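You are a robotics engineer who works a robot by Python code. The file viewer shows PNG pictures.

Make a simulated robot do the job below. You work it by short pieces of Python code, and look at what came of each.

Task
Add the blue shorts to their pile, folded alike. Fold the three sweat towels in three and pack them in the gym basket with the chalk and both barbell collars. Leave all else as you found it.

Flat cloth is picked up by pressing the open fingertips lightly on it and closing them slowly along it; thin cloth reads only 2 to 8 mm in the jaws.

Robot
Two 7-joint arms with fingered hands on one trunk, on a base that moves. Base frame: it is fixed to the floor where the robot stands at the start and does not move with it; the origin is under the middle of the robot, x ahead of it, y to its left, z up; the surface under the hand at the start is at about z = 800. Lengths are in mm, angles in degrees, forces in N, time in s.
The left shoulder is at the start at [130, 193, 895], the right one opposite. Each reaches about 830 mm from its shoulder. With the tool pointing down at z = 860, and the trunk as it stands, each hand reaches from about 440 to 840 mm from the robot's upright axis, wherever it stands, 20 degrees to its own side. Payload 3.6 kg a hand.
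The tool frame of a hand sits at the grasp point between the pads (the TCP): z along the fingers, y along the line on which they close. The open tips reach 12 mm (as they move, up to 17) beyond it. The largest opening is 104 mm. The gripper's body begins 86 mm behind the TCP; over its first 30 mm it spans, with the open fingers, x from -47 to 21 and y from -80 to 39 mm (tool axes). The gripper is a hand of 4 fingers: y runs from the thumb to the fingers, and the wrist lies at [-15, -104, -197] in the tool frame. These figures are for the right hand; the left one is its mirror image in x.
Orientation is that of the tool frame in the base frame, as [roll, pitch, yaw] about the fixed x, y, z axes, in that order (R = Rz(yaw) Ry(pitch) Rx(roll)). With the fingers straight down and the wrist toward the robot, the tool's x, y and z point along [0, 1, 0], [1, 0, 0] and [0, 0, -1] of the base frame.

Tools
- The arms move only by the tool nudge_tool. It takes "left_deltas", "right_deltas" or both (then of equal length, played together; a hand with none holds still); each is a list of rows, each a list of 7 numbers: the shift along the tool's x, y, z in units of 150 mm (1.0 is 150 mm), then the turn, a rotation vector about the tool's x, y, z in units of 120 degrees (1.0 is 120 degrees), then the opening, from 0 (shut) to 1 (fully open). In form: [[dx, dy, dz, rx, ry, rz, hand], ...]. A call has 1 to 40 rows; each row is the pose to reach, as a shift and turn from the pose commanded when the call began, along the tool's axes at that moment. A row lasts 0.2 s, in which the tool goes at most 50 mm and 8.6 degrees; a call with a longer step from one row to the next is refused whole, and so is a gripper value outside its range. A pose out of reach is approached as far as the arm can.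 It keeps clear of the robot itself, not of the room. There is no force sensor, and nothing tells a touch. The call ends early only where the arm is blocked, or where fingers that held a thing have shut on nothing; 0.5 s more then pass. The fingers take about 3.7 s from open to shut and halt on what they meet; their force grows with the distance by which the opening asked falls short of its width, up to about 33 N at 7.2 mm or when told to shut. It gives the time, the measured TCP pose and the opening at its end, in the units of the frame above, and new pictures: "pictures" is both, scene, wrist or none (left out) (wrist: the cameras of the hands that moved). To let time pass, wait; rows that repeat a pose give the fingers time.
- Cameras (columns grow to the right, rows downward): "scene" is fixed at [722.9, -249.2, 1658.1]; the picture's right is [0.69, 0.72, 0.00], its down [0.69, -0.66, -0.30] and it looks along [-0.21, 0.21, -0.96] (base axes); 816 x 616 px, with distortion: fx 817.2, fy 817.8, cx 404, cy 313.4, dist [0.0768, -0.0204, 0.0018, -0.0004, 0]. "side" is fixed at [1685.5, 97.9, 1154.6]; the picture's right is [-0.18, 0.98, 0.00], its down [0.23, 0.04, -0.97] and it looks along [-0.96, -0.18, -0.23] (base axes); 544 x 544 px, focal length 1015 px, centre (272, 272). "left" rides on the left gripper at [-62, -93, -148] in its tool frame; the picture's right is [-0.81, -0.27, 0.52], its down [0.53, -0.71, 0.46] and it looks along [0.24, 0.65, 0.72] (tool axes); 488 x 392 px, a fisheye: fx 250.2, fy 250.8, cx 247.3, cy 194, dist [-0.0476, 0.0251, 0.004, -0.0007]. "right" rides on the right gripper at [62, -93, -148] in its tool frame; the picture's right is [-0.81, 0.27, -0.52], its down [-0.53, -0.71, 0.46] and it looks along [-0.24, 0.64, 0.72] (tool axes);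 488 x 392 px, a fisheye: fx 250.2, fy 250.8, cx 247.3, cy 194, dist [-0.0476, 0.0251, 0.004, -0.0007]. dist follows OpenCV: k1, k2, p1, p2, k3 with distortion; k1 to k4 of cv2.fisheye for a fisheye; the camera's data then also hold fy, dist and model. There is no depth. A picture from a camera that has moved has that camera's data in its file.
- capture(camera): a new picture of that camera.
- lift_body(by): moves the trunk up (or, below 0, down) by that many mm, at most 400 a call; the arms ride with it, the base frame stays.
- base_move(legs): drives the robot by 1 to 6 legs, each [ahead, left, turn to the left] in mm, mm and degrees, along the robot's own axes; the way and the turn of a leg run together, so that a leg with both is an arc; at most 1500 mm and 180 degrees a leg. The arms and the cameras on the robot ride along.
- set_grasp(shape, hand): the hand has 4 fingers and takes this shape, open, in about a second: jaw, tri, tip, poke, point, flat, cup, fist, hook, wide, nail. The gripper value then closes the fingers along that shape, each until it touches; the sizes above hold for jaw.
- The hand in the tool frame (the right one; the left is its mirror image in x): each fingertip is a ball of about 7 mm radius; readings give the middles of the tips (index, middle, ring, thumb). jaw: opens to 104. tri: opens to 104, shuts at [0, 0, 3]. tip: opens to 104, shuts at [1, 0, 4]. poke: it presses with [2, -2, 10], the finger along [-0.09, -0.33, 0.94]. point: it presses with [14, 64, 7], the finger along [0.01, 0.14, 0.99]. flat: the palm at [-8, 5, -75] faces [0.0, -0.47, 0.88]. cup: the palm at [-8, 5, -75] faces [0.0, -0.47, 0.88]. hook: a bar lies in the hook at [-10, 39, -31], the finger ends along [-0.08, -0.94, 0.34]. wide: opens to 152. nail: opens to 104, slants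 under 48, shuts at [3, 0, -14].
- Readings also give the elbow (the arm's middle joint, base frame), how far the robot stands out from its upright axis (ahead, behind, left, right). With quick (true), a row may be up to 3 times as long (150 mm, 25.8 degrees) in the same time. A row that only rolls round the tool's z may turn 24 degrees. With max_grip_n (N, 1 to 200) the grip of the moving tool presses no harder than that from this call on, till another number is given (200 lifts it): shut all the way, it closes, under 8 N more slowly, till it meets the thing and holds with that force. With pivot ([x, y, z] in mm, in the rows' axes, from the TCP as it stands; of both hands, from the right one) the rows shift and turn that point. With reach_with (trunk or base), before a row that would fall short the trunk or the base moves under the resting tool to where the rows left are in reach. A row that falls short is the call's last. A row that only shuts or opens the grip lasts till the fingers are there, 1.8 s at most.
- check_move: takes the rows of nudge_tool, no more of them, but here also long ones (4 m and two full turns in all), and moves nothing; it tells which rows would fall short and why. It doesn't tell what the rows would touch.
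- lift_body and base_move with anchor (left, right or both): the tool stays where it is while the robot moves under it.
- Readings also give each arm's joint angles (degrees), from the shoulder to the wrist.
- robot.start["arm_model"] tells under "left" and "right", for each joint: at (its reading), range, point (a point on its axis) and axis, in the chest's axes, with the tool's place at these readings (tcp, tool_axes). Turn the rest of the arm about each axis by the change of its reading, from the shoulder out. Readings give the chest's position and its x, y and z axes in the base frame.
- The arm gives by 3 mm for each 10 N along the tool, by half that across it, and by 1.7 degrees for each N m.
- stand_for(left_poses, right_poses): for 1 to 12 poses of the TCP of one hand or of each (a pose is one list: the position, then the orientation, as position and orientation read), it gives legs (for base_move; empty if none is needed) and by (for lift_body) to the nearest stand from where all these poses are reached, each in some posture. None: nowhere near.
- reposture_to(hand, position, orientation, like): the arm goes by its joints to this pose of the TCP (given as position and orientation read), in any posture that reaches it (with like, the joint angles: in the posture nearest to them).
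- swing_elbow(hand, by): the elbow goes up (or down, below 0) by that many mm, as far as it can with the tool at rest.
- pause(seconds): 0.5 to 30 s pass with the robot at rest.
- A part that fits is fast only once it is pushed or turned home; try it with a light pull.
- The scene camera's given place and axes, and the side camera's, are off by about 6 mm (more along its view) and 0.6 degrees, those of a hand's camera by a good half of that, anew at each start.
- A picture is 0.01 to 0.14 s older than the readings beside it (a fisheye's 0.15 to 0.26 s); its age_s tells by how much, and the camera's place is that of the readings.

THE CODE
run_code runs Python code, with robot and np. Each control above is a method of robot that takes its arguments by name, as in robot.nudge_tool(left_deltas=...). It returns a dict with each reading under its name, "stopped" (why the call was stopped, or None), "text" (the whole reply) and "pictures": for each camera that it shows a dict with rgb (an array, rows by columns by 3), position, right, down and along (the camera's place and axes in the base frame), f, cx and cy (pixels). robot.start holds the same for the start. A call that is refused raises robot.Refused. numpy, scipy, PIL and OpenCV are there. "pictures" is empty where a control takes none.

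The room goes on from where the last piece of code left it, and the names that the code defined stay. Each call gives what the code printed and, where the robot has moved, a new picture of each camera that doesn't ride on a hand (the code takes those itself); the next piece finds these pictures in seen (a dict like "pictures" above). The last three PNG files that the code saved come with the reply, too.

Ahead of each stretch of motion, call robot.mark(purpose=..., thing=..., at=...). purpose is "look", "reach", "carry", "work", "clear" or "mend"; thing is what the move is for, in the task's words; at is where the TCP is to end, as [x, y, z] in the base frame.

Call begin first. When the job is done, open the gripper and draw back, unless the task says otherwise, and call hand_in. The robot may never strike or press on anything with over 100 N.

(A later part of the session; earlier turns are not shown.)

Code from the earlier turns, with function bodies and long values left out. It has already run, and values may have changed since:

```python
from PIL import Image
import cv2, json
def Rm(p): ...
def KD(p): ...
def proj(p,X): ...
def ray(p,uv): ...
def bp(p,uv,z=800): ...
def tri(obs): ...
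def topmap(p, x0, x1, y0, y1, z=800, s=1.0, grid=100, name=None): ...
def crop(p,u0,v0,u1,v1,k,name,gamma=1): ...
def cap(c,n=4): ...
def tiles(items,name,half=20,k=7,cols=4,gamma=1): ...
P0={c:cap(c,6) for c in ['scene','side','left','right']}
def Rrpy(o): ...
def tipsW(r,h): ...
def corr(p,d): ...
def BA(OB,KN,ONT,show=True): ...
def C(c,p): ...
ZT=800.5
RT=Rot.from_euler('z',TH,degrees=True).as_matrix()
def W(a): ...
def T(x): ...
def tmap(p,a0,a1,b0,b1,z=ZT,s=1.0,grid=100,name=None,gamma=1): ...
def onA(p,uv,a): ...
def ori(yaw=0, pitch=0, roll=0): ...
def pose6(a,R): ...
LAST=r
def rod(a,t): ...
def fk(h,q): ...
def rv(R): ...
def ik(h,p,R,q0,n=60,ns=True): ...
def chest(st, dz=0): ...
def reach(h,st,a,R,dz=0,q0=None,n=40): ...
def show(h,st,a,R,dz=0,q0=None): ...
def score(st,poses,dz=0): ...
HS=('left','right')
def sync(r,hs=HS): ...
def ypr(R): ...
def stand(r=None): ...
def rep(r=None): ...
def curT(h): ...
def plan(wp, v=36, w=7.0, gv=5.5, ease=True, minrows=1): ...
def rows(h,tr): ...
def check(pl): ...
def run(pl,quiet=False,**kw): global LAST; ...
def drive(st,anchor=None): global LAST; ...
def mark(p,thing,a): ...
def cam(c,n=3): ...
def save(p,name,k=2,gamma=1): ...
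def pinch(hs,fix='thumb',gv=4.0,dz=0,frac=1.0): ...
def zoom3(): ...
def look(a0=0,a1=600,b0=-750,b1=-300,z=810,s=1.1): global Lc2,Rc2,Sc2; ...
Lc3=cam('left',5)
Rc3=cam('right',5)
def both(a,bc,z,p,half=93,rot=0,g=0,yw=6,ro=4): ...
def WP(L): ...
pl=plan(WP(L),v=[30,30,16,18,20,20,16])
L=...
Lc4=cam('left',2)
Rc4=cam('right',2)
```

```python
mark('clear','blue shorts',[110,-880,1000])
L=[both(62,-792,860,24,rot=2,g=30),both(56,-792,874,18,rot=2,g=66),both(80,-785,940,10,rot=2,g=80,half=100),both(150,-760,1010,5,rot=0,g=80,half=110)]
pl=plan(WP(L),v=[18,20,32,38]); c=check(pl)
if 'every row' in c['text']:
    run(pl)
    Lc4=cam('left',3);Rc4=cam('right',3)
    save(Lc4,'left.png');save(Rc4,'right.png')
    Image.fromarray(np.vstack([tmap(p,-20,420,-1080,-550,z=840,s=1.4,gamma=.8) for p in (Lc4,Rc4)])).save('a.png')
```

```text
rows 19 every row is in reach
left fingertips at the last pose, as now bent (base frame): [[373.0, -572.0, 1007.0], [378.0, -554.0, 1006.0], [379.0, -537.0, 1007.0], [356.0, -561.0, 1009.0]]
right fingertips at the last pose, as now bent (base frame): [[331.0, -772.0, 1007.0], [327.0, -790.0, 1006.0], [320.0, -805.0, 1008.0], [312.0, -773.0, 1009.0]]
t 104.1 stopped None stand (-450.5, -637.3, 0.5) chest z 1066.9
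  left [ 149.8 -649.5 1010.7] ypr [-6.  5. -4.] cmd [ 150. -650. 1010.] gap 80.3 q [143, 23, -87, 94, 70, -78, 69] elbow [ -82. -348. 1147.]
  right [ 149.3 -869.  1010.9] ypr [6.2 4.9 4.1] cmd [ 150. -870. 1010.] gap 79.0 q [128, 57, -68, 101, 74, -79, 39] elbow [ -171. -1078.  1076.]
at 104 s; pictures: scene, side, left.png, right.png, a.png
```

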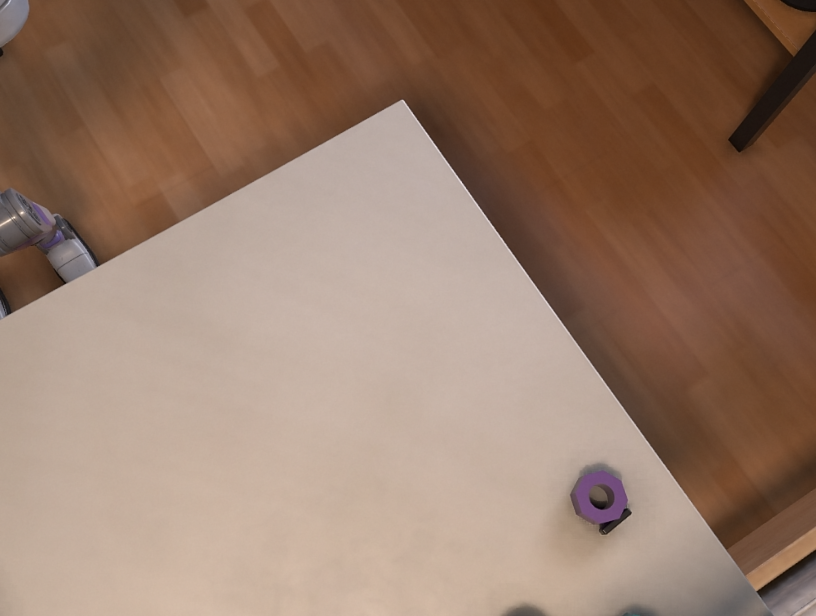

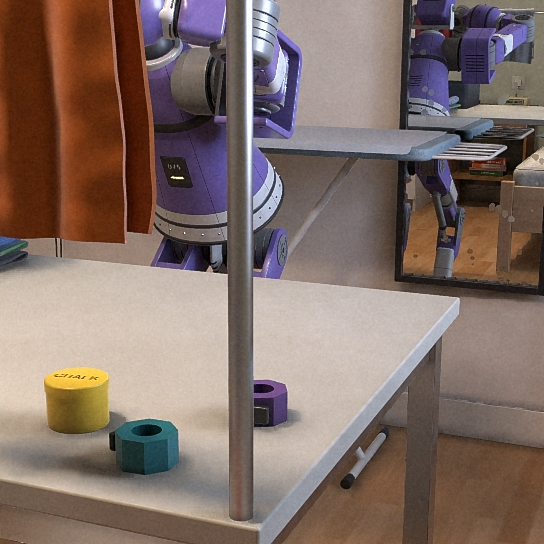

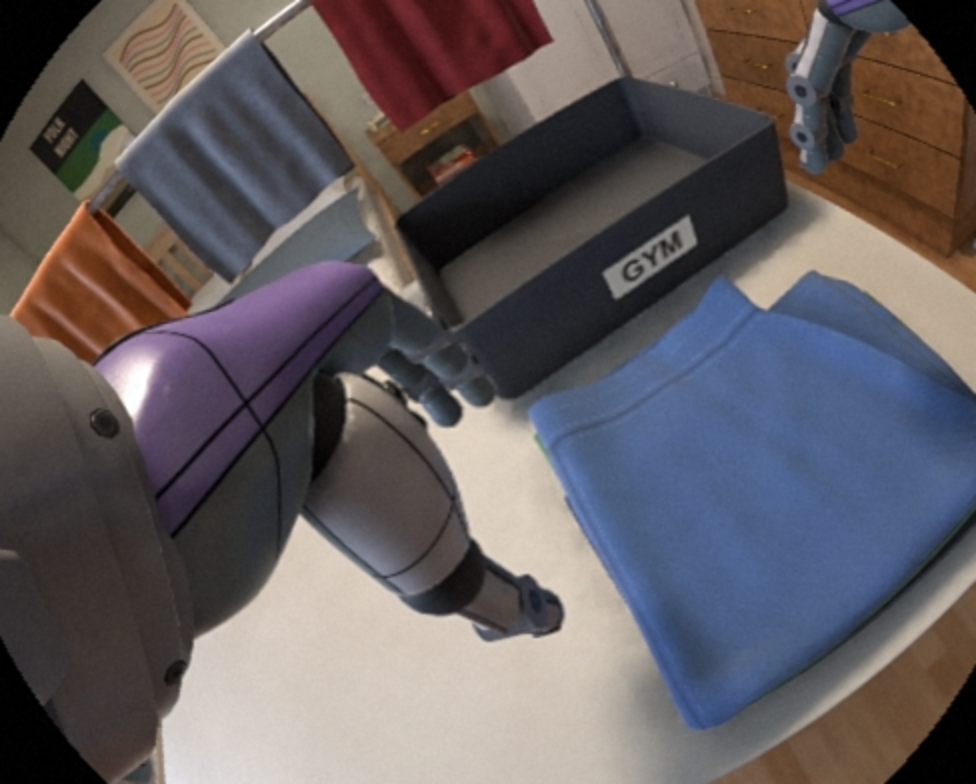

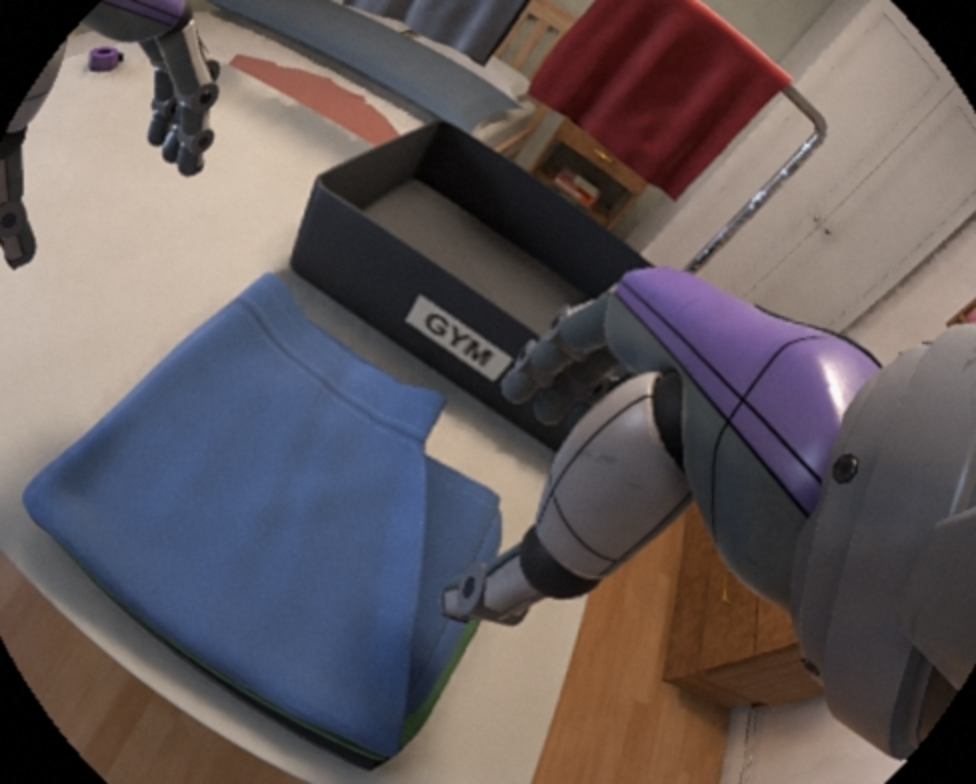

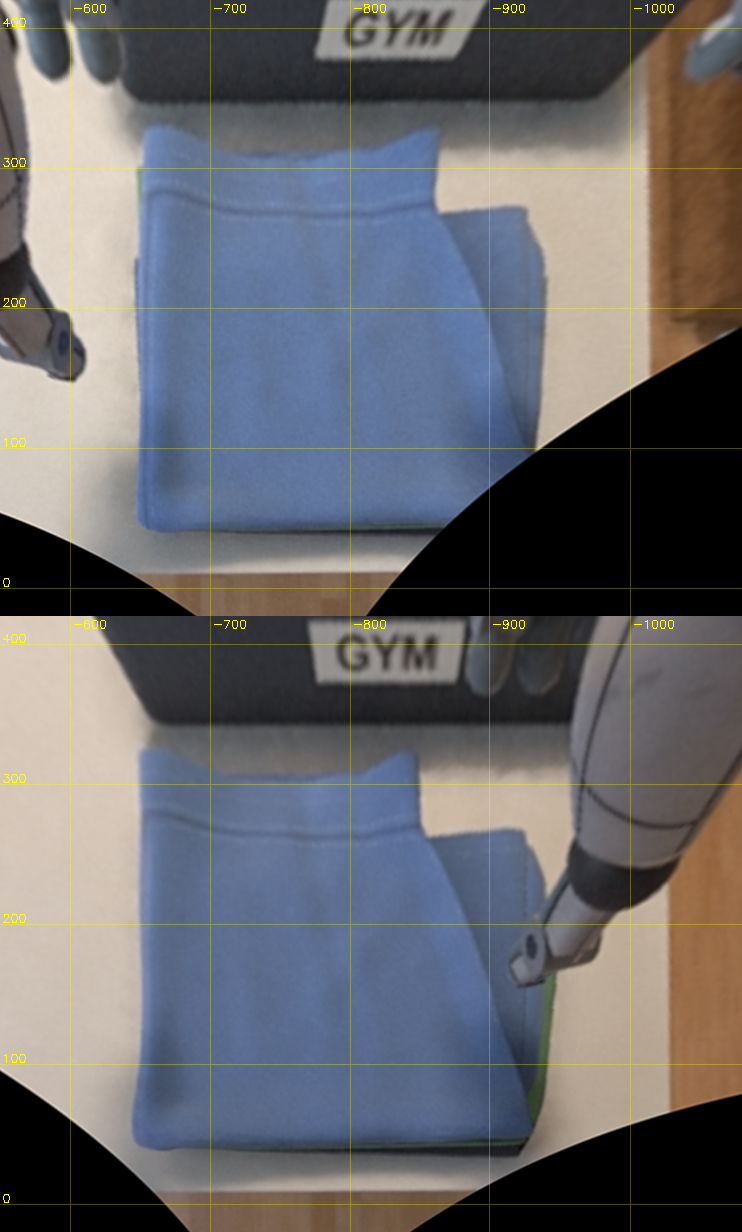

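```python
def t2(*obs):
    X,e=tri([(p,(u/2-.25,v/2-.25)) for p,(u,v) in obs]); return T(X).tolist(),e
print('rim FL',t2((Lc4,(398,218)),(Rc4,(441,121)),(Rc3,(298,55))))
print('rim NL',t2((Lc4,(452,330)),(Rc4,(317,178)),(Rc3,(136,163))))
print('rim FR',t2((Lc4,(625,77)),(Rc3,(585,207))))
print('rim NR',T(bp(Lc4,[(387,60)],892)),'base NR',T(bp(Lc4,[(394,102)],801)),T(bp(Rc3,[(263,227)],801)),'base NL',T(bp(Rc3,[(64,140)],801)))
print('floor FL',t2((Lc4,(438,268)),(Rc4,(413,178)),(Rc3,(270,129))),'floor FR',t2((Lc4,(642,137)),(Rc3,(532,258))))
print('red BL',t2((Lc4,(402,131)),(Rc4,(529,93))),'red BR',t2((Lc4,(552,41)),(Rc4,(675,199)),(Rc3,(586,119))))
print('blue BR',t2((Lc4,(352,168)),(Rc4,(483,65))))
print('red top R',onA(Rc4,[(395,41)],688),'blue top',onA(Lc4,[(58,82),(125,15)],688),'blue btm',onA(Lc4,[(116,141),(176,84)],675),'red top L',onA(Lc4,[(155,0)],688),'post R',onA(Rc4,[(412,64),(346,135)],688))
print('table R',T(bp(Lc3,[(444,123)],ZT)))
crop(cam('side',4),0,0,260,260,4,'c.png',.7)
```

```text
rim FL ([655.6, -639.6, 914.0], [3.7, 3.3, 2.6])
rim NL ([380.2, -640.6, 914.6], [0.2, 0.6, 0.6])
rim FR ([671.7, -1015.3, 909.2], [0.0, 0.0])
rim NR [[  411.2 -1036.8   892. ]] base NR [[  390.  -1015.3   801. ]] [[  384.7 -1012.3   801. ]] base NL [[ 383.2 -639.2  801. ]]
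floor FL ([662.9, -639.4, 812.1], [5.1, 3.2, 3.0]) floor FR ([722.1, -1027.5, 781.8], [1.4, 1.4])
red BL ([700.1, -710.9, 999.8], [1.1, 1.1]) red BR ([702.2, -952.5, 996.7], [2.5, 1.6, 3.8])
blue BR ([733.0, -626.7, 992.3], [0.8, 0.8])
red top R [[ 688. -960. 1228.]] blue top [[ 688. -406. 1233.]
 [ 688. -642. 1234.]] blue btm [[ 675. -409.  994.]
 [ 675. -632. 1005.]] red top L [[ 688. -719. 1218.]] post R [[  688. -1031.  1216.]
 [  688. -1034.   937.]]
table R [[    5.5 -1053.4   800.5]]
at 104 s; pictures: c.png
```

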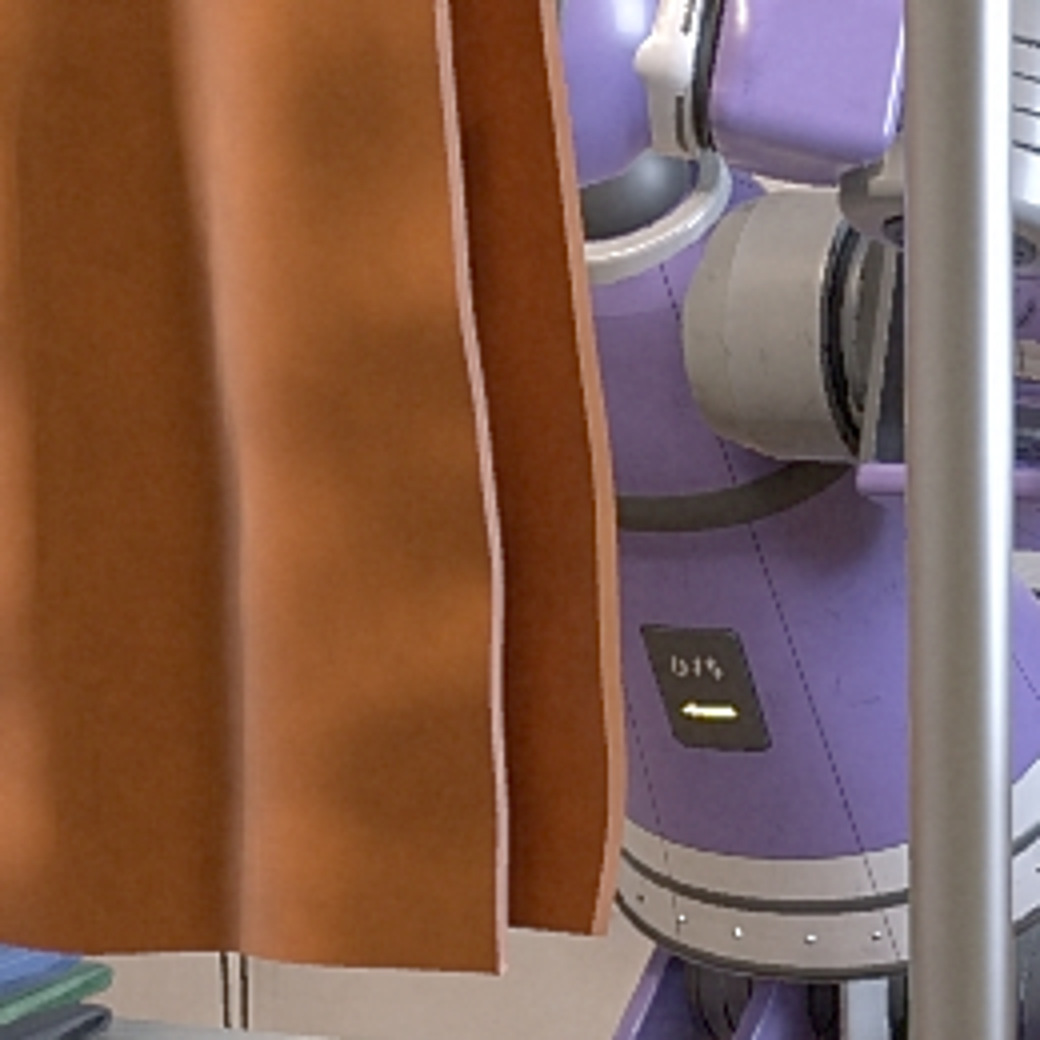

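```python
rep()
def shake(h,phi=45,down=0,yaw=0):
    s=1 if h=='right' else -1; f=np.radians(phi)
    z=np.array([np.cos(f),s*np.sin(f),0]); y=np.array([np.sin(f),-s*np.cos(f),0]); x=np.cross(y,z)
    return RT@rod([0,0,1],np.radians(yaw))@rod([0,1,0],np.radians(down))@np.array([x,y,z]).T
QN={h:np.array(LAST[h+'_joint angles']) for h in HS}
for a0 in(-150,-190):
  st=(a0,-820,0)
  for phi,dn in((45,0),(40,15),(35,10)):
    print(phi,dn)
    show('left',st,[675,-740,1035],shake('left',phi,dn)); show('right',st,[675,-935,1035],shake('right',phi,dn))
st=(-170,-820,0)
for a,z,dn in((540,1200,10),(540,1400,10),(540,1400,30)):
    show('left',st,[a,-740,z],shake('left',40,dn)); show('right',st,[a,-935,z],shake('right',40,dn))
st=(-430,-490,0)
for a,z,dn in((400,1300,20),(250,1050,40),(60,870,60),(60,870,45)):
    show('left',st,[a,-392,z],shake('left',40,dn)); show('right',st,[a,-588,z],shake('right',40,dn))
S0=C('scene',P0['scene']);D0=C('side',P0['side'])
print('left knee/ankle at start (base frame)',bp(S0,[(283,92)],430),bp(S0,[(283,92)],350),bp(S0,[(320,130)],100), tri([(S0,(283,92)),(D0,(452,440))]))
```

```text
t 104.1 stopped None stand (-450.5, -637.3, 0.5) chest z 1066.9
  left [ 149.8 -649.5 1010.7] ypr [-6.  5. -4.] cmd [ 150. -650. 1010.] gap 80.3 q [143, 23, -87, 94, 70, -78, 69] elbow [ -82. -348. 1147.]
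  right [ 149.3 -869.  1010.9] ypr [6.2 4.9 4.1] cmd [ 150. -870. 1010.] gap 79.0 q [128, 57, -68, 101, 74, -79, 39] elbow [ -171. -1078.  1076.]
45 0
left (-150, -820, 0) [675, -740, 1035] err 0 q [ 90   9 -23  71   2 -33 112] margin 32 j2 elbow [ 212. -591.  899.]
right (-150, -820, 0) [675, -935, 1035] err 0 q [ 90  13 -22  72   9 -32 108] margin 36 j2 elbow [  208. -1072.   899.]
40 15
left (-150, -820, 0) [675, -740, 1035] err 0 q [ 99  12 -33  71   8 -54 120] margin 35 j2 elbow [ 231. -579.  942.]
right (-150, -820, 0) [675, -935, 1035] err 0 q [ 99  16 -31  72  12 -53 117] margin 39 j2 elbow [  226. -1082.   940.]
35 10
left (-150, -820, 0) [675, -740, 1035] err 0 q [ 95   6 -26  72  -7 -52 121] margin 29 j2 elbow [ 224. -607.  918.]
right (-150, -820, 0) [675, -935, 1035] err 0 q [ 94  10 -24  74  -3 -52 118] margin 33 j2 elbow [  220. -1054.   915.]
45 0
left (-190, -820, 0) [675, -740, 1035] err 0 q [ 98   6 -24  53   4 -23 111] margin 29 j2 elbow [ 193. -607.  937.]
right (-190, -820, 0) [675, -935, 1035] err 0 q [ 98  10 -25  54  12 -23 105] margin 33 j2 elbow [  190. -1056.   937.]
40 15
left (-190, -820, 0) [675, -740, 1035] err 0 q [107   9 -37  53  11 -44 120] margin 32 j2 elbow [ 205. -597.  980.]
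right (-190, -820, 0) [675, -935, 1035] err 0 q [106  13 -35  55  15 -44 116] margin 36 j2 elbow [  202. -1064.   976.]
35 10
left (-190, -820, 0) [675, -740, 1035] err 0 q [102   3 -27  55  -7 -43 123] margin 26 j2 elbow [ 200. -622.  954.]
right (-190, -820, 0) [675, -935, 1035] err 0 q [101   7 -25  58  -3 -43 118] margin 30 j2 elbow [  197. -1038.   950.]
left (-170, -820, 0) [540, -740, 1200] err 0 q [110  19 -33  98  16 -81 124] margin 34 j6 elbow [ 219. -540. 1001.]
right (-170, -820, 0) [540, -935, 1200] err 0 q [110  24 -32  99  20 -79 123] margin 36 j6 elbow [  209. -1127.  1000.]
left (-170, -820, 0) [540, -740, 1400] err 0 q [144   9 -33  60  26 -80 113] margin 26 j1 elbow [ 208. -593. 1177.]
right (-170, -820, 0) [540, -935, 1400] err 0 q [143  13 -32  62  28 -80 110] margin 27 j1 elbow [  207. -1069.  1173.]
left (-170, -820, 0) [540, -740, 1400] err 9 q [169  -4 -48   6  48 -77  98] margin 1 j1 elbow [ 131. -670. 1283.]
right (-170, -820, 0) [540, -935, 1400] err 7 q [165   2 -40  16  41 -82  98] margin 5 j1 elbow [  146. -1005.  1273.]
left (-430, -490, 0) [400, -392, 1300] err 9 q [151   3 -61  18  54 -54 104] margin 16 j4 elbow [ -62. -306. 1201.]
right (-430, -490, 0) [400, -588, 1300] err 9 q [150   2 -54  17  48 -55 102] margin 15 j4 elbow [ -62. -670. 1201.]
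left (-430, -490, 0) [250, -392, 1050] err 0 q [116  34 -54 100  47 -90 139] margin 25 j6 elbow [ -67. -141. 1029.]
right (-430, -490, 0) [250, -588, 1050] err 0 q [115  34 -52 100  46 -91 138] margin 24 j6 elbow [ -66. -836. 1024.]
left (-430, -490, 0) [60, -392, 870] err 0 q [  92   46  -54  136   52 -103  160] margin 8 j4 elbow [-134.  -87.  941.]
right (-430, -490, 0) [60, -588, 870] err 0 q [  92   46  -53  136   52 -103  160] margin 8 j4 elbow [-134. -892.  939.]
left (-430, -490, 0) [60, -392, 870] err 1 q [  66   36  -35  144   22 -107  143] margin 0 j4 elbow [-183. -129.  839.]
right (-430, -490, 0) [60, -588, 870] err 1 q [  66   36  -35  144   22 -107  143] margin 0 j4 elbow [-183. -851.  839.]
left knee/ankle at start (base frame) [[ 36.8 122.8 430. ]] [[ -8.  147.3 350. ]] [[-25.7 220.4 100. ]] (array([ 62.1, 109.4, 475.4]), [0.5, 0.5])
at 104 s; pictures: none, as the robot has not moved
```

```python
d=T(bp(Lc3,[(400,100),(300,85),(415,75)],0)); print('dresser foot',d.tolist())
if d[:,1].max()<-1500:
    mark('reach','red sweat towel',[675,-935,1035])
    drive((-205,-828,0))
    La=cam('left',4);Ra=cam('right',4); save(La,'left.png',gamma=.8);save(Ra,'right.png',gamma=.8)
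```

```text
dresser foot [[588.9, -1959.4, 0.0], [1546.0, -1934.7, 0.0], [581.9, -2280.8, 0.0]]
t 106.7 stopped None stand (-204.4, -835.4, -0.1) chest z 1066.9
  left [ 396.3 -846.9 1010.1] ypr [-6.4  5.1 -4. ] cmd [ 396.3 -846.9 1010.1] gap 80.3 q [143, 23, -87, 94, 70, -78, 69] elbow [ 167. -543. 1146.]
  right [  394.9 -1066.3  1010.1] ypr [5.8 5.  4.1] cmd [  394.9 -1066.3  1010.1] gap 79.0 q [128, 57, -68, 101, 73, -78, 39] elbow [   73. -1273.  1076.]
at 107 s; pictures: scene, side, left.png, right.png
```

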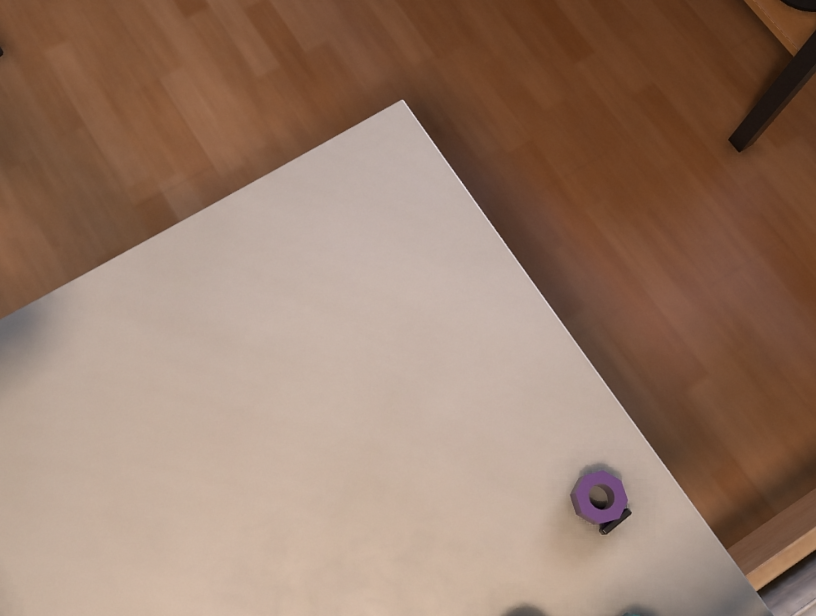

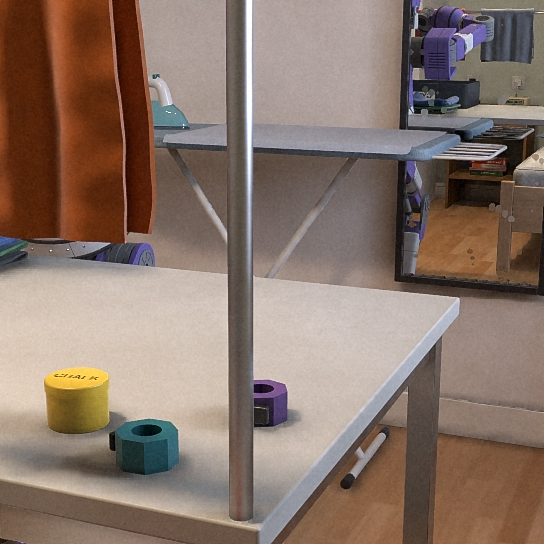

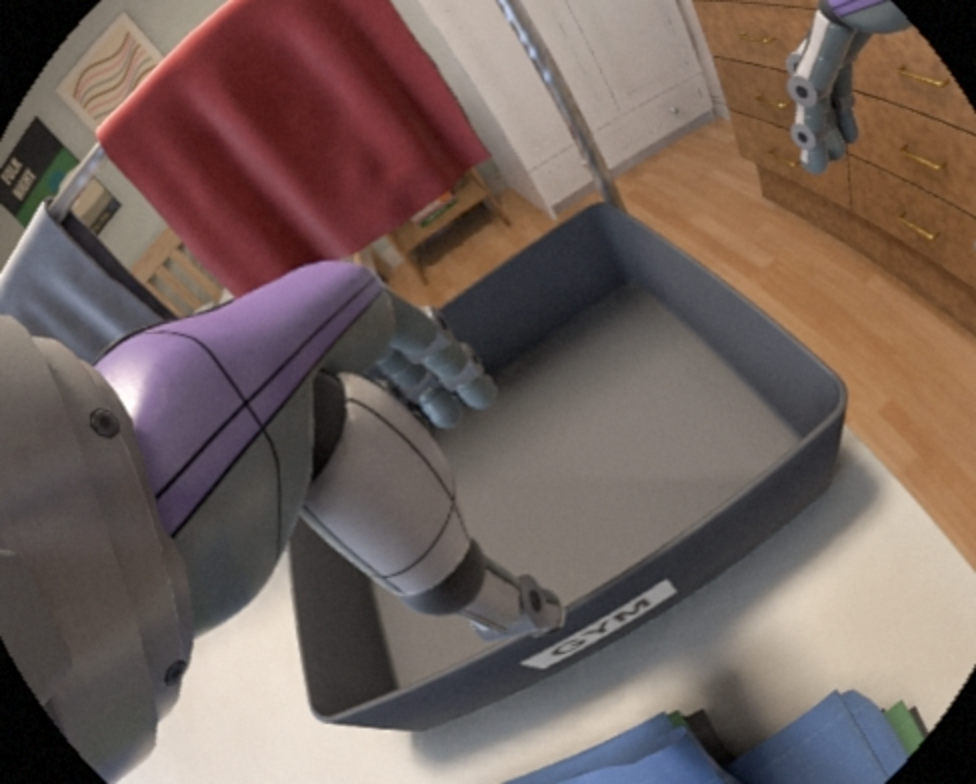

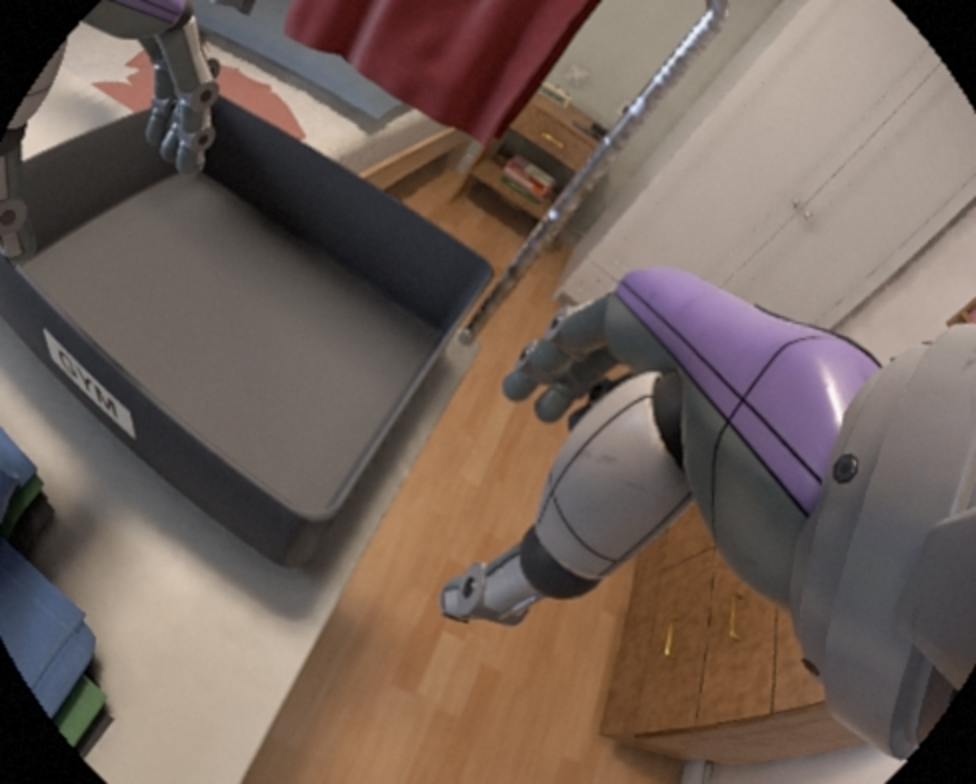

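```python
print('red BR',t2((La,(490,156)),(Ra,(487,143)),(Rc4,(675,199))),'red BL',t2((Ra,(285,32)),(Lc4,(402,131)),(Rc4,(529,93))))
print('post',T(bp(Ra,[(233,168)],ZT)),'rim NR',t2((La,(845,392)),(Ra,(320,521))),'rim FR',t2((La,(603,203)),(Ra,(493,270))),'NL',T(bp(La,[(158,360)],912)))
wp={'left':[([560,-655,1050],shake('left',40,15),48)],'right':[([560,-1015,1050],shake('right',40,15),48)]}
pl=plan(wp,v=38,w=7.5); c=check(pl)
if 'every row' in c['text']:
    run(pl)
    Lb=cam('left',4);Rb=cam('right',4); save(Lb,'left.png',gamma=.8);save(Rb,'right.png',gamma=.8)
```

```text
red BR ([682.6, -948.7, 1001.1], [2.3, 1.1, 1.6]) red BL ([683.8, -711.8, 1003.5], [0.6, 1.9, 2.1])
post [[  695.9 -1032.3   800.5]] rim NR ([385.4, -1016.4, 908.4], [1.0, 1.0]) rim FR ([670.0, -1015.8, 905.9], [0.5, 0.5]) NL [[ 379.1 -642.7  912. ]]
rows 15 every row is in reach
left fingertips at the last pose, as now bent (base frame): [[801.0, -624.0, 1047.0], [797.0, -624.0, 1031.0], [791.0, -620.0, 1015.0], [726.0, -682.0, 1058.0]]
right fingertips at the last pose, as now bent (base frame): [[713.0, -1042.0, 1047.0], [709.0, -1042.0, 1031.0], [702.0, -1043.0, 1015.0], [668.0, -959.0, 1058.0]]
t 110.1 stopped None stand (-204.1, -835.6, -0.1) chest z 1067.6
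  left [ 560.3 -654.6 1049.8] ypr [ 89.6 -39.5 -75.1] cmd [ 560. -655. 1050.] gap 48.2 q [114, 45, -68, 90, 27, -49, 146] elbow [ 121. -439. 1023.]
  right [  559.8 -1015.7  1050.5] ypr [-89.6 -39.5  75. ] cmd [  560. -1015.  1050.] gap 47.8 q [105, 42, -53, 90, 26, -53, 135] elbow [  123. -1215.   987.]
at 110 s; pictures: scene, side, left.png, right.png
```

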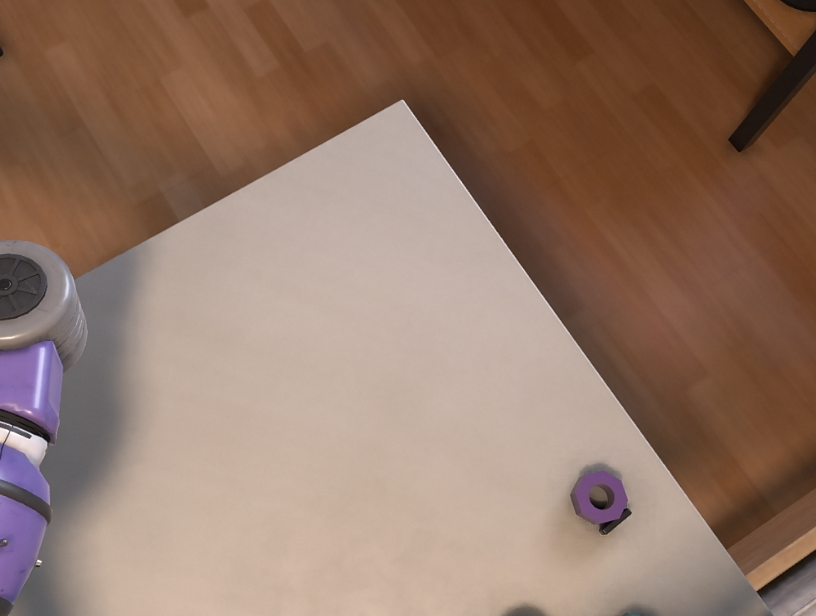

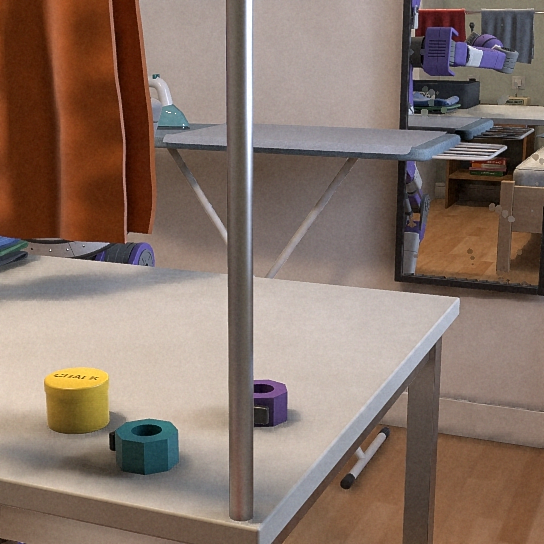

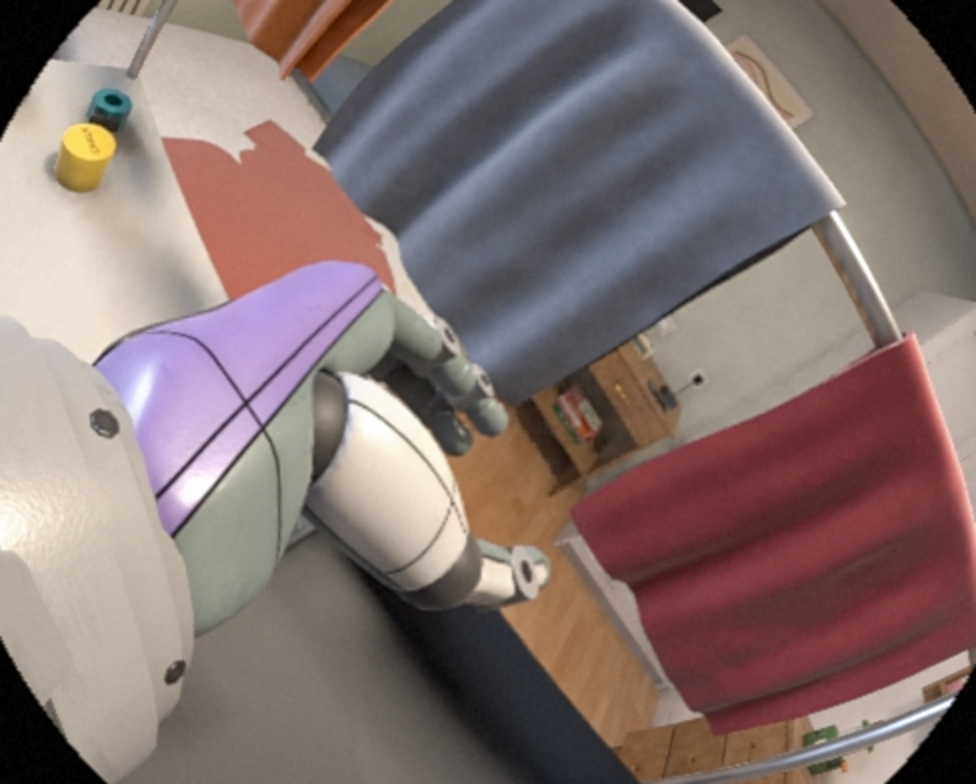

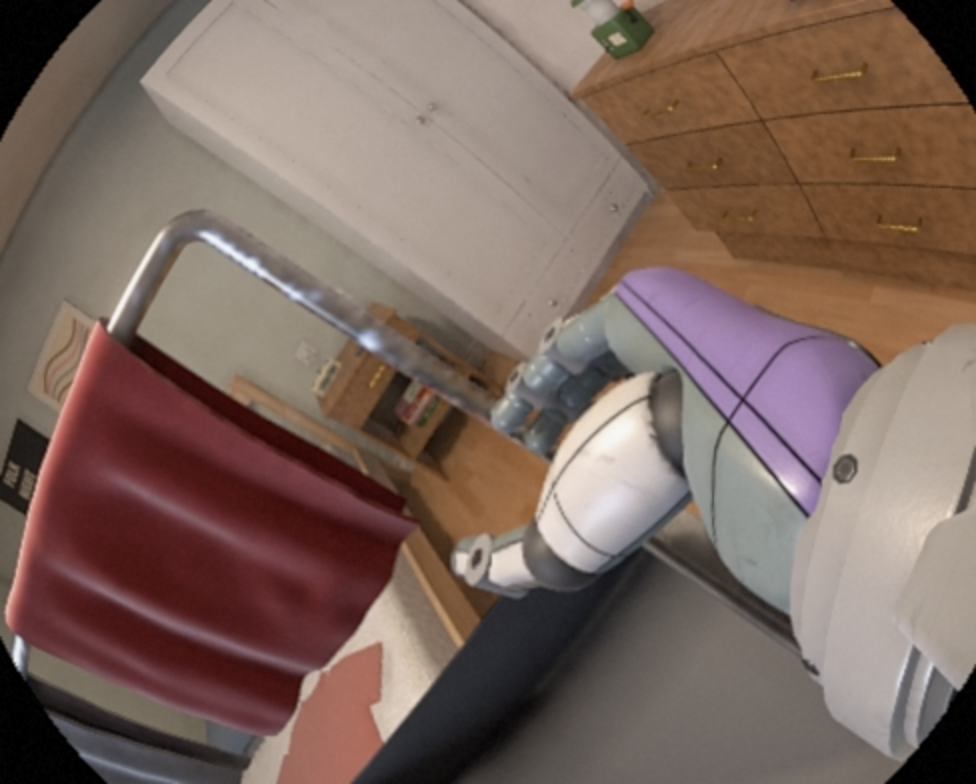

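```python
def amap(p,a,b0,b1,z0,z1,s=1.5,gamma=.75,grid=50):
    bs=b1-np.arange(int((b1-b0)*s))/s; zs=z1-np.arange(int((z1-z0)*s))/s
    Z,B=np.meshgrid(zs,bs,indexing='ij'); X=W(np.stack([np.full(Z.size,a),B.ravel(),Z.ravel()],1))
    uv=proj(p,X).astype(np.float32); im=cv2.remap((255*(p['rgb']/255.)**gamma).astype(np.uint8),uv[:,0].reshape(Z.shape),uv[:,1].reshape(Z.shape),cv2.INTER_CUBIC)
    ov=im.copy()
    for z in range(int(np.ceil(z0/grid))*grid,z1+1,grid): cv2.line(ov,(0,int((z1-z)*s)),(im.shape[1],int((z1-z)*s)),(255,255,0),1)
    for b in range(int(np.ceil(b0/grid))*grid,b1+1,grid): cv2.line(ov,(int((b1-b)*s),0),(int((b1-b)*s),im.shape[0]),(255,255,0),1)
    im=cv2.addWeighted(im,.75,ov,.25,0)
    for z in range(int(np.ceil(z0/grid))*grid,z1+1,grid): cv2.putText(im,str(z),(2,int((z1-z)*s)-2),0,.4,(255,255,0),1)
    for b in range(int(np.ceil(b0/grid))*grid,b1+1,grid): cv2.putText(im,str(b),(int((b1-b)*s)+2,12),0,.4,(255,255,0),1)
    return im
print('cams',T(Lb['position']),T(Rb['position']))
print('front BR',t2((La,(490,156)),(Ra,(487,143)),(Rb,(418,523)),(Lb,(716,736))))
print('front BL',t2((Ra,(285,32)),(Lb,(571,512)),(Rb,(275,734)),(Lc4,(402,131))))
print('back BR',t2((Ra,(499,139)),(Rb,(405,498))), T(bp(Rb,[(202.3,248.8)],1001)),T(bp(Rb,[(208.8,261.3)],1001)))
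print('top L',t2((Lb,(908,335)),(Rb,(10,620)),(La,(97,133))),'top R',t2((Rb,(101,320)),(Rc4,(791,82))))
print('blue BR',T(bp(Lb,[(258,203)],1001)),'blue BL',T(bp(Lb,[(156,75)],1001)),'orange BR f/b',T(bp(Lb,[(141,39),(155,41)],1001)))
Image.fromarray(np.vstack([np.hstack([amap(p,684,-1060,-620,960,1260) for p in pp]) for pp in((Lb,Rb),(La,Ra))])).save('a.png')
```

```text
cams [ 415.6 -630.5 1155.2] [  408.8 -1036.5  1157.7]
front BR ([678.9, -948.1, 1003.2], [2.9, 1.6, 2.8, 3.8])
front BL ([681.6, -711.0, 1004.7], [1.7, 1.2, 1.6, 0.8])
back BR ([704.4, -950.9, 1004.8], [1.9, 1.9]) [[ 714.2 -946.5 1001. ]] [[ 679.8 -944.9 1001. ]]
top L ([685.0, -720.3, 1232.5], [2.1, 1.8, 2.3]) top R ([678.0, -958.6, 1228.8], [0.9, 0.9])
blue BR [[ 706.  -637.6 1001. ]] blue BL [[ 660.  -417.1 1001. ]] orange BR f/b [[ 676.8 -321.  1001. ]
 [ 713.4 -313.7 1001. ]]
at 110 s; pictures: a.png
```

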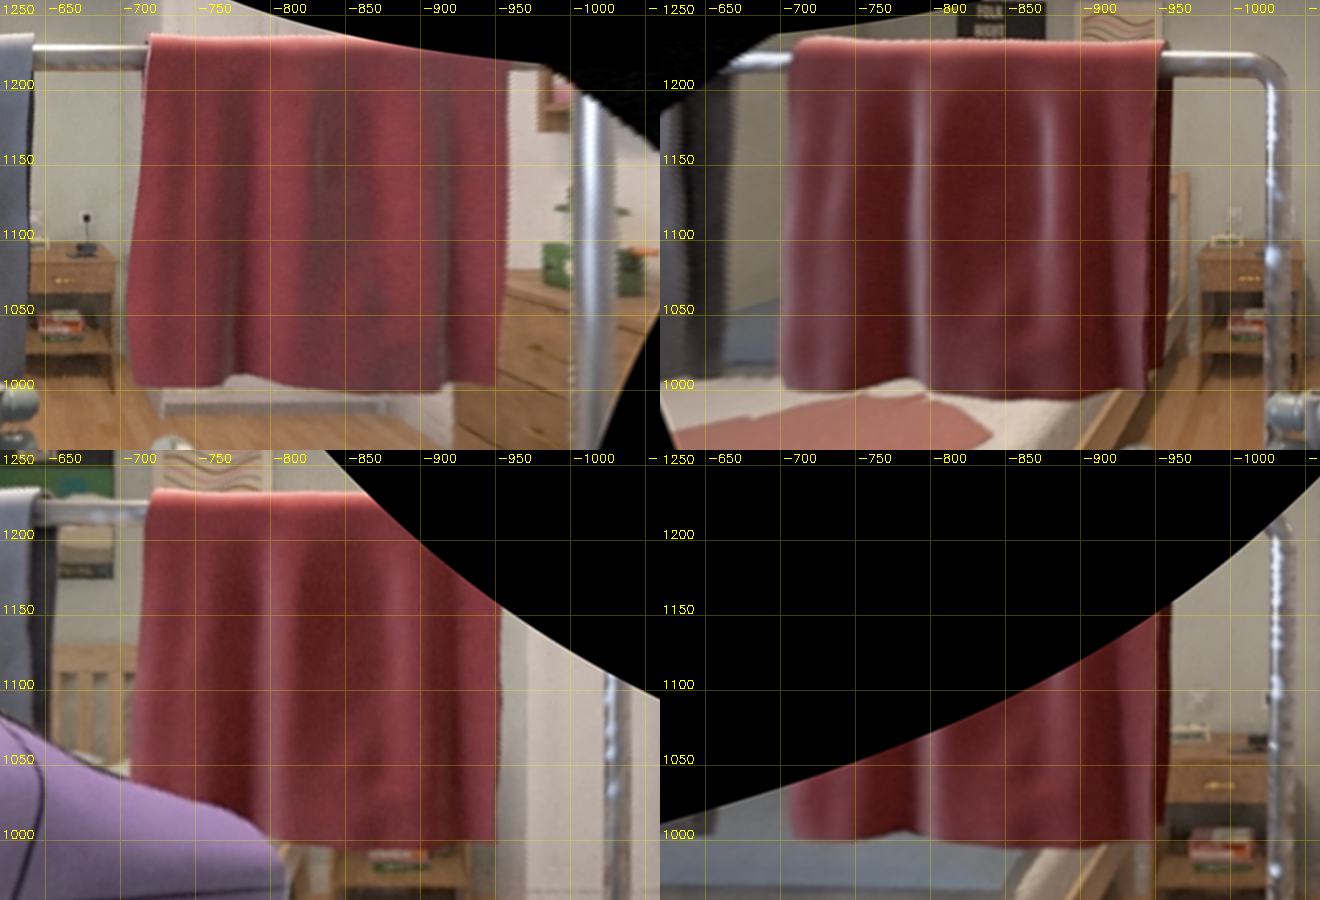

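```python
def railwp(eL,eR,z=1032,g=48,phi=40,dn=15):
    wp={}
    for h,(a,b),s in(('left',eL,1),('right',eR,-1)):
        R=shake(h,phi,dn)
        wp[h]=[([a-45,b+s*8,z+4],R,g),([a-7,b-s*8,z],R,g),([a-5,b-s*33,z],R,g)]
    return wp
pl=plan(railwp((681,-706),(678,-949)),v=[30,16,11]); c=check(pl)
def zoomh(g=.75):
    global Lz,Rz
    Lz=cam('left',2);Rz=cam('right',2)
    crop(Lz,170,110,410,380,4,'left.png',g);crop(Rz,80,110,320,380,4,'right.png',g)
if 'every row' in c['text']:
    run(pl); zoomh()
    for h in HS: print(T(tipsW(LAST,h)).tolist())
```

```text
rows 10 every row is in reach
left fingertips at the last pose, as now bent (base frame): [[885.0, -740.0, 1032.0], [881.0, -739.0, 1016.0], [875.0, -736.0, 1000.0], [835.0, -778.0, 1037.0]]
right fingertips at the last pose, as now bent (base frame): [[837.0, -955.0, 1032.0], [833.0, -954.0, 1016.0], [826.0, -955.0, 1000.0], [806.0, -900.0, 1037.0]]
t 112.5 stopped None stand (-204.1, -835.6, -0.1) chest z 1066.5
  left [ 676.1 -739.2 1031.9] ypr [ 89.4 -39.2 -75. ] cmd [ 676. -739. 1032.] gap 48.6 q [120, 14, -70, 42, 28, -33, 136] elbow [ 193. -592. 1038.]
  right [ 673.1 -916.2 1032.4] ypr [-89.3 -39.2  75. ] cmd [ 673. -916. 1032.] gap 47.8 q [116, 11, -56, 44, 21, -37, 129] elbow [  193. -1063.  1019.]
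[[700.9, -717.8, 1032.1], [695.5, -717.6, 1015.1], [689.5, -715.0, 1000.2], [658.3, -764.8, 1036.2]]
[[697.4, -938.1, 1032.2], [692.7, -936.8, 1015.9], [685.2, -939.4, 1000.0], [655.7, -890.0, 1037.5]]
at 113 s; pictures: scene, side, left.png, right.png
```

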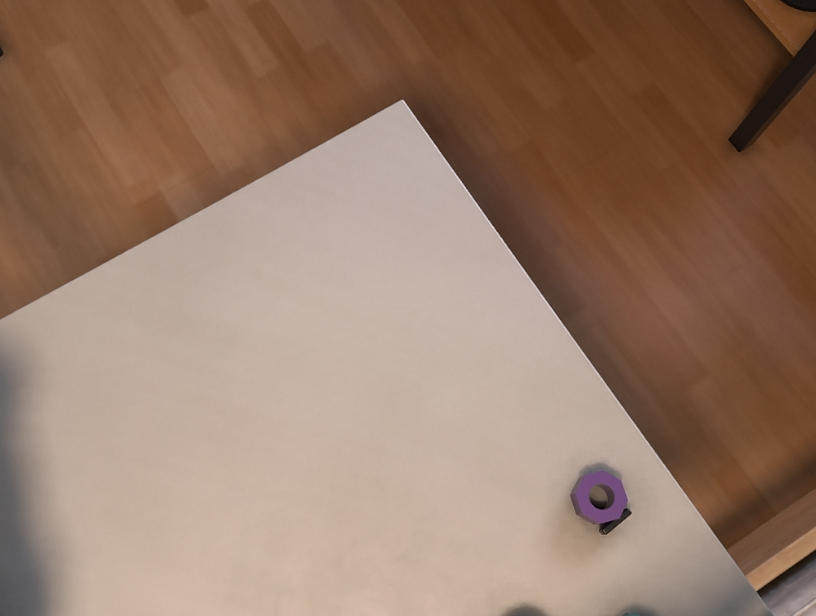

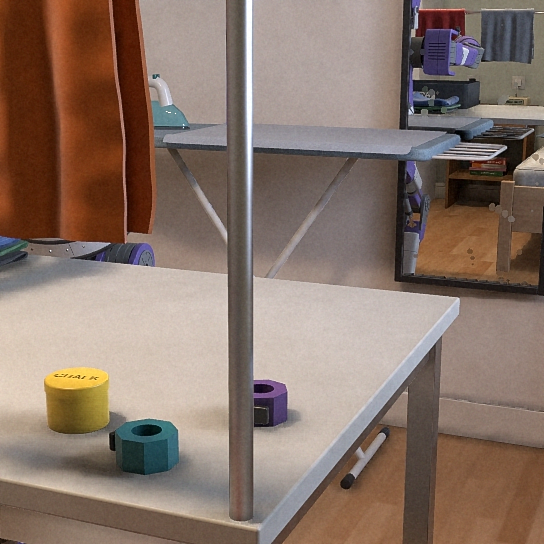

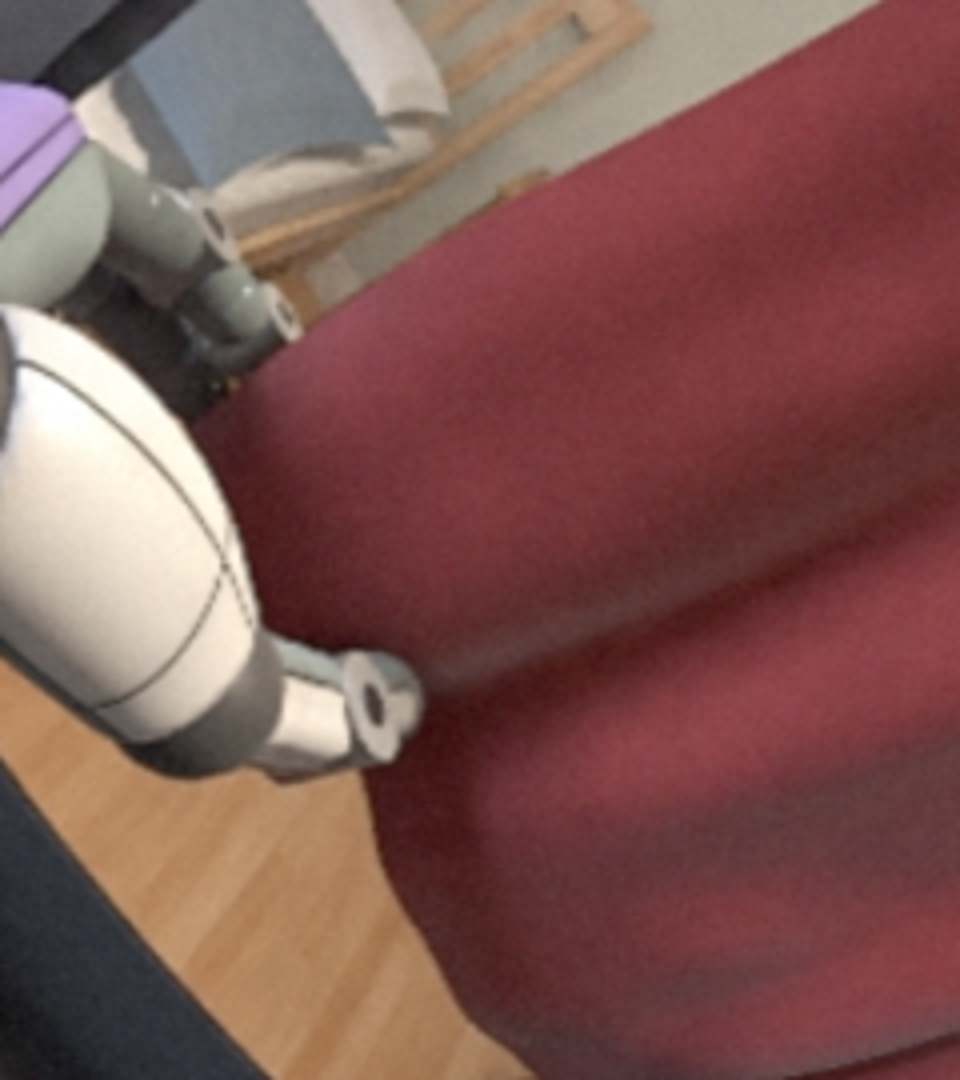

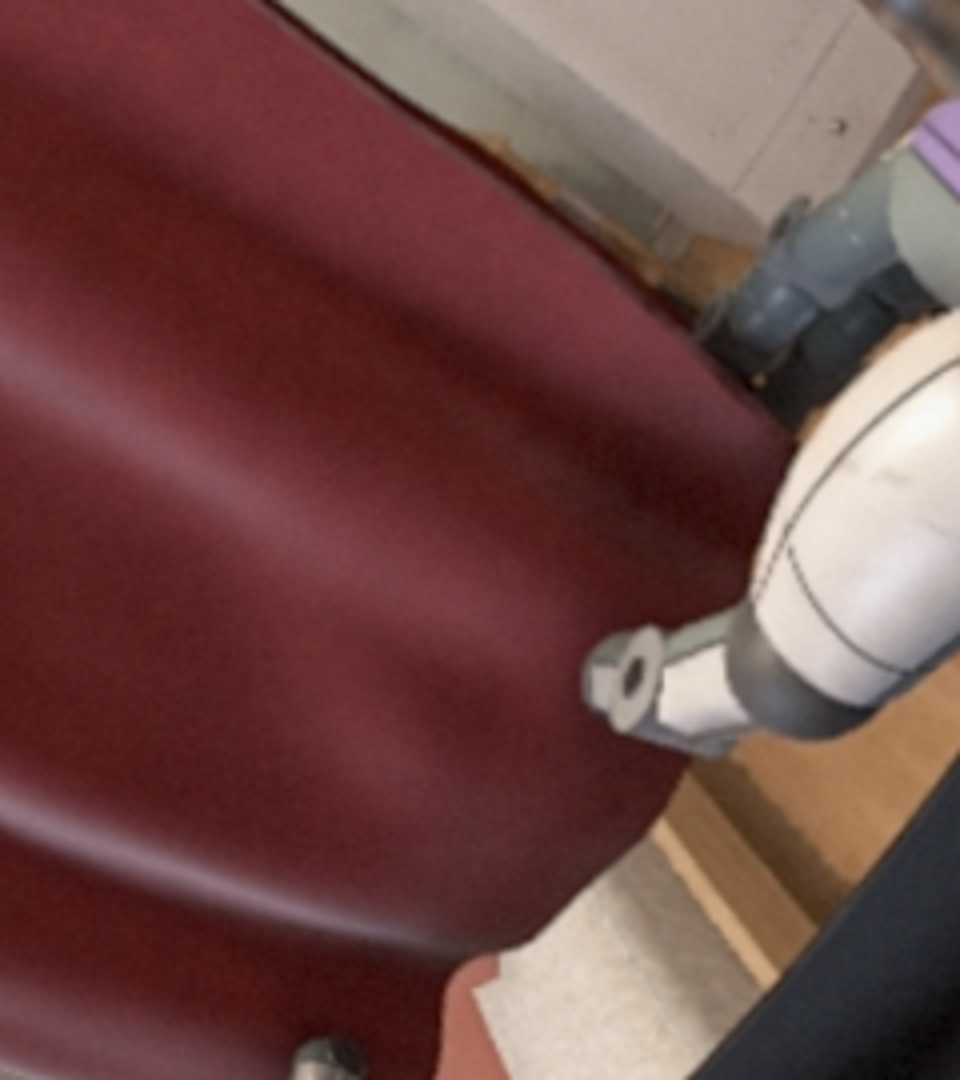

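```python
mark('carry','red sweat towel',[70,-590,870])
pinch(HS,fix=None,gv=5.5)
for h in HS: print(LAST[h+'_fingertips'])
wp={'left':[([610,-737,1048],shake('left',40,15),0)],'right':[([610,-918,1048],shake('right',40,15),0)]}
run(plan(wp,v=18))
Lb=cam('left',2);Rb=cam('right',2); save(Lb,'left.png',gamma=.7);save(Rb,'right.png',gamma=.7)
```

```text
t 117.4 stopped None stand (-204.1, -835.6, -0.1) chest z 1066.5
  left [ 676.2 -738.7 1031.7] ypr [ 89.4 -39.2 -75. ] cmd [ 676. -739. 1032.] gap 2.1 q [120, 14, -70, 42, 28, -33, 136] elbow [ 193. -592. 1038.]
  right [ 673.1 -916.4 1032.2] ypr [-89.1 -39.   75. ] cmd [ 673. -916. 1032.] gap 4.8 q [116, 11, -56, 44, 21, -37, 129] elbow [  193. -1063.  1019.]
[[-7.1, 8.6, 4.5], [11.2, 7.3, 2.4], [27.7, 4.0, -0.1], [-0.7, -3.5, 1.0]]
[[5.7, 10.8, 2.8], [-9.8, 8.7, 3.4], [-26.8, 5.7, -0.2], [1.0, 0.2, -0.8]]
t 119.1 stopped None stand (-204.1, -835.6, -0.1) chest z 1066.6
  left [ 609.8 -737.2 1048.6] ypr [ 89.6 -39.5 -75.1] cmd [ 610. -737. 1048.] gap 1.9 q [117, 28, -70, 74, 23, -49, 147] elbow [ 171. -520. 1027.]
  right [ 610.  -918.4 1048.5] ypr [-89.1 -39.   75. ] cmd [ 610. -918. 1048.] gap 4.6 q [110, 23, -56, 73, 18, -53, 137] elbow [  174. -1125.   995.]
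at 121 s; pictures: scene, side, left.png, right.png
```

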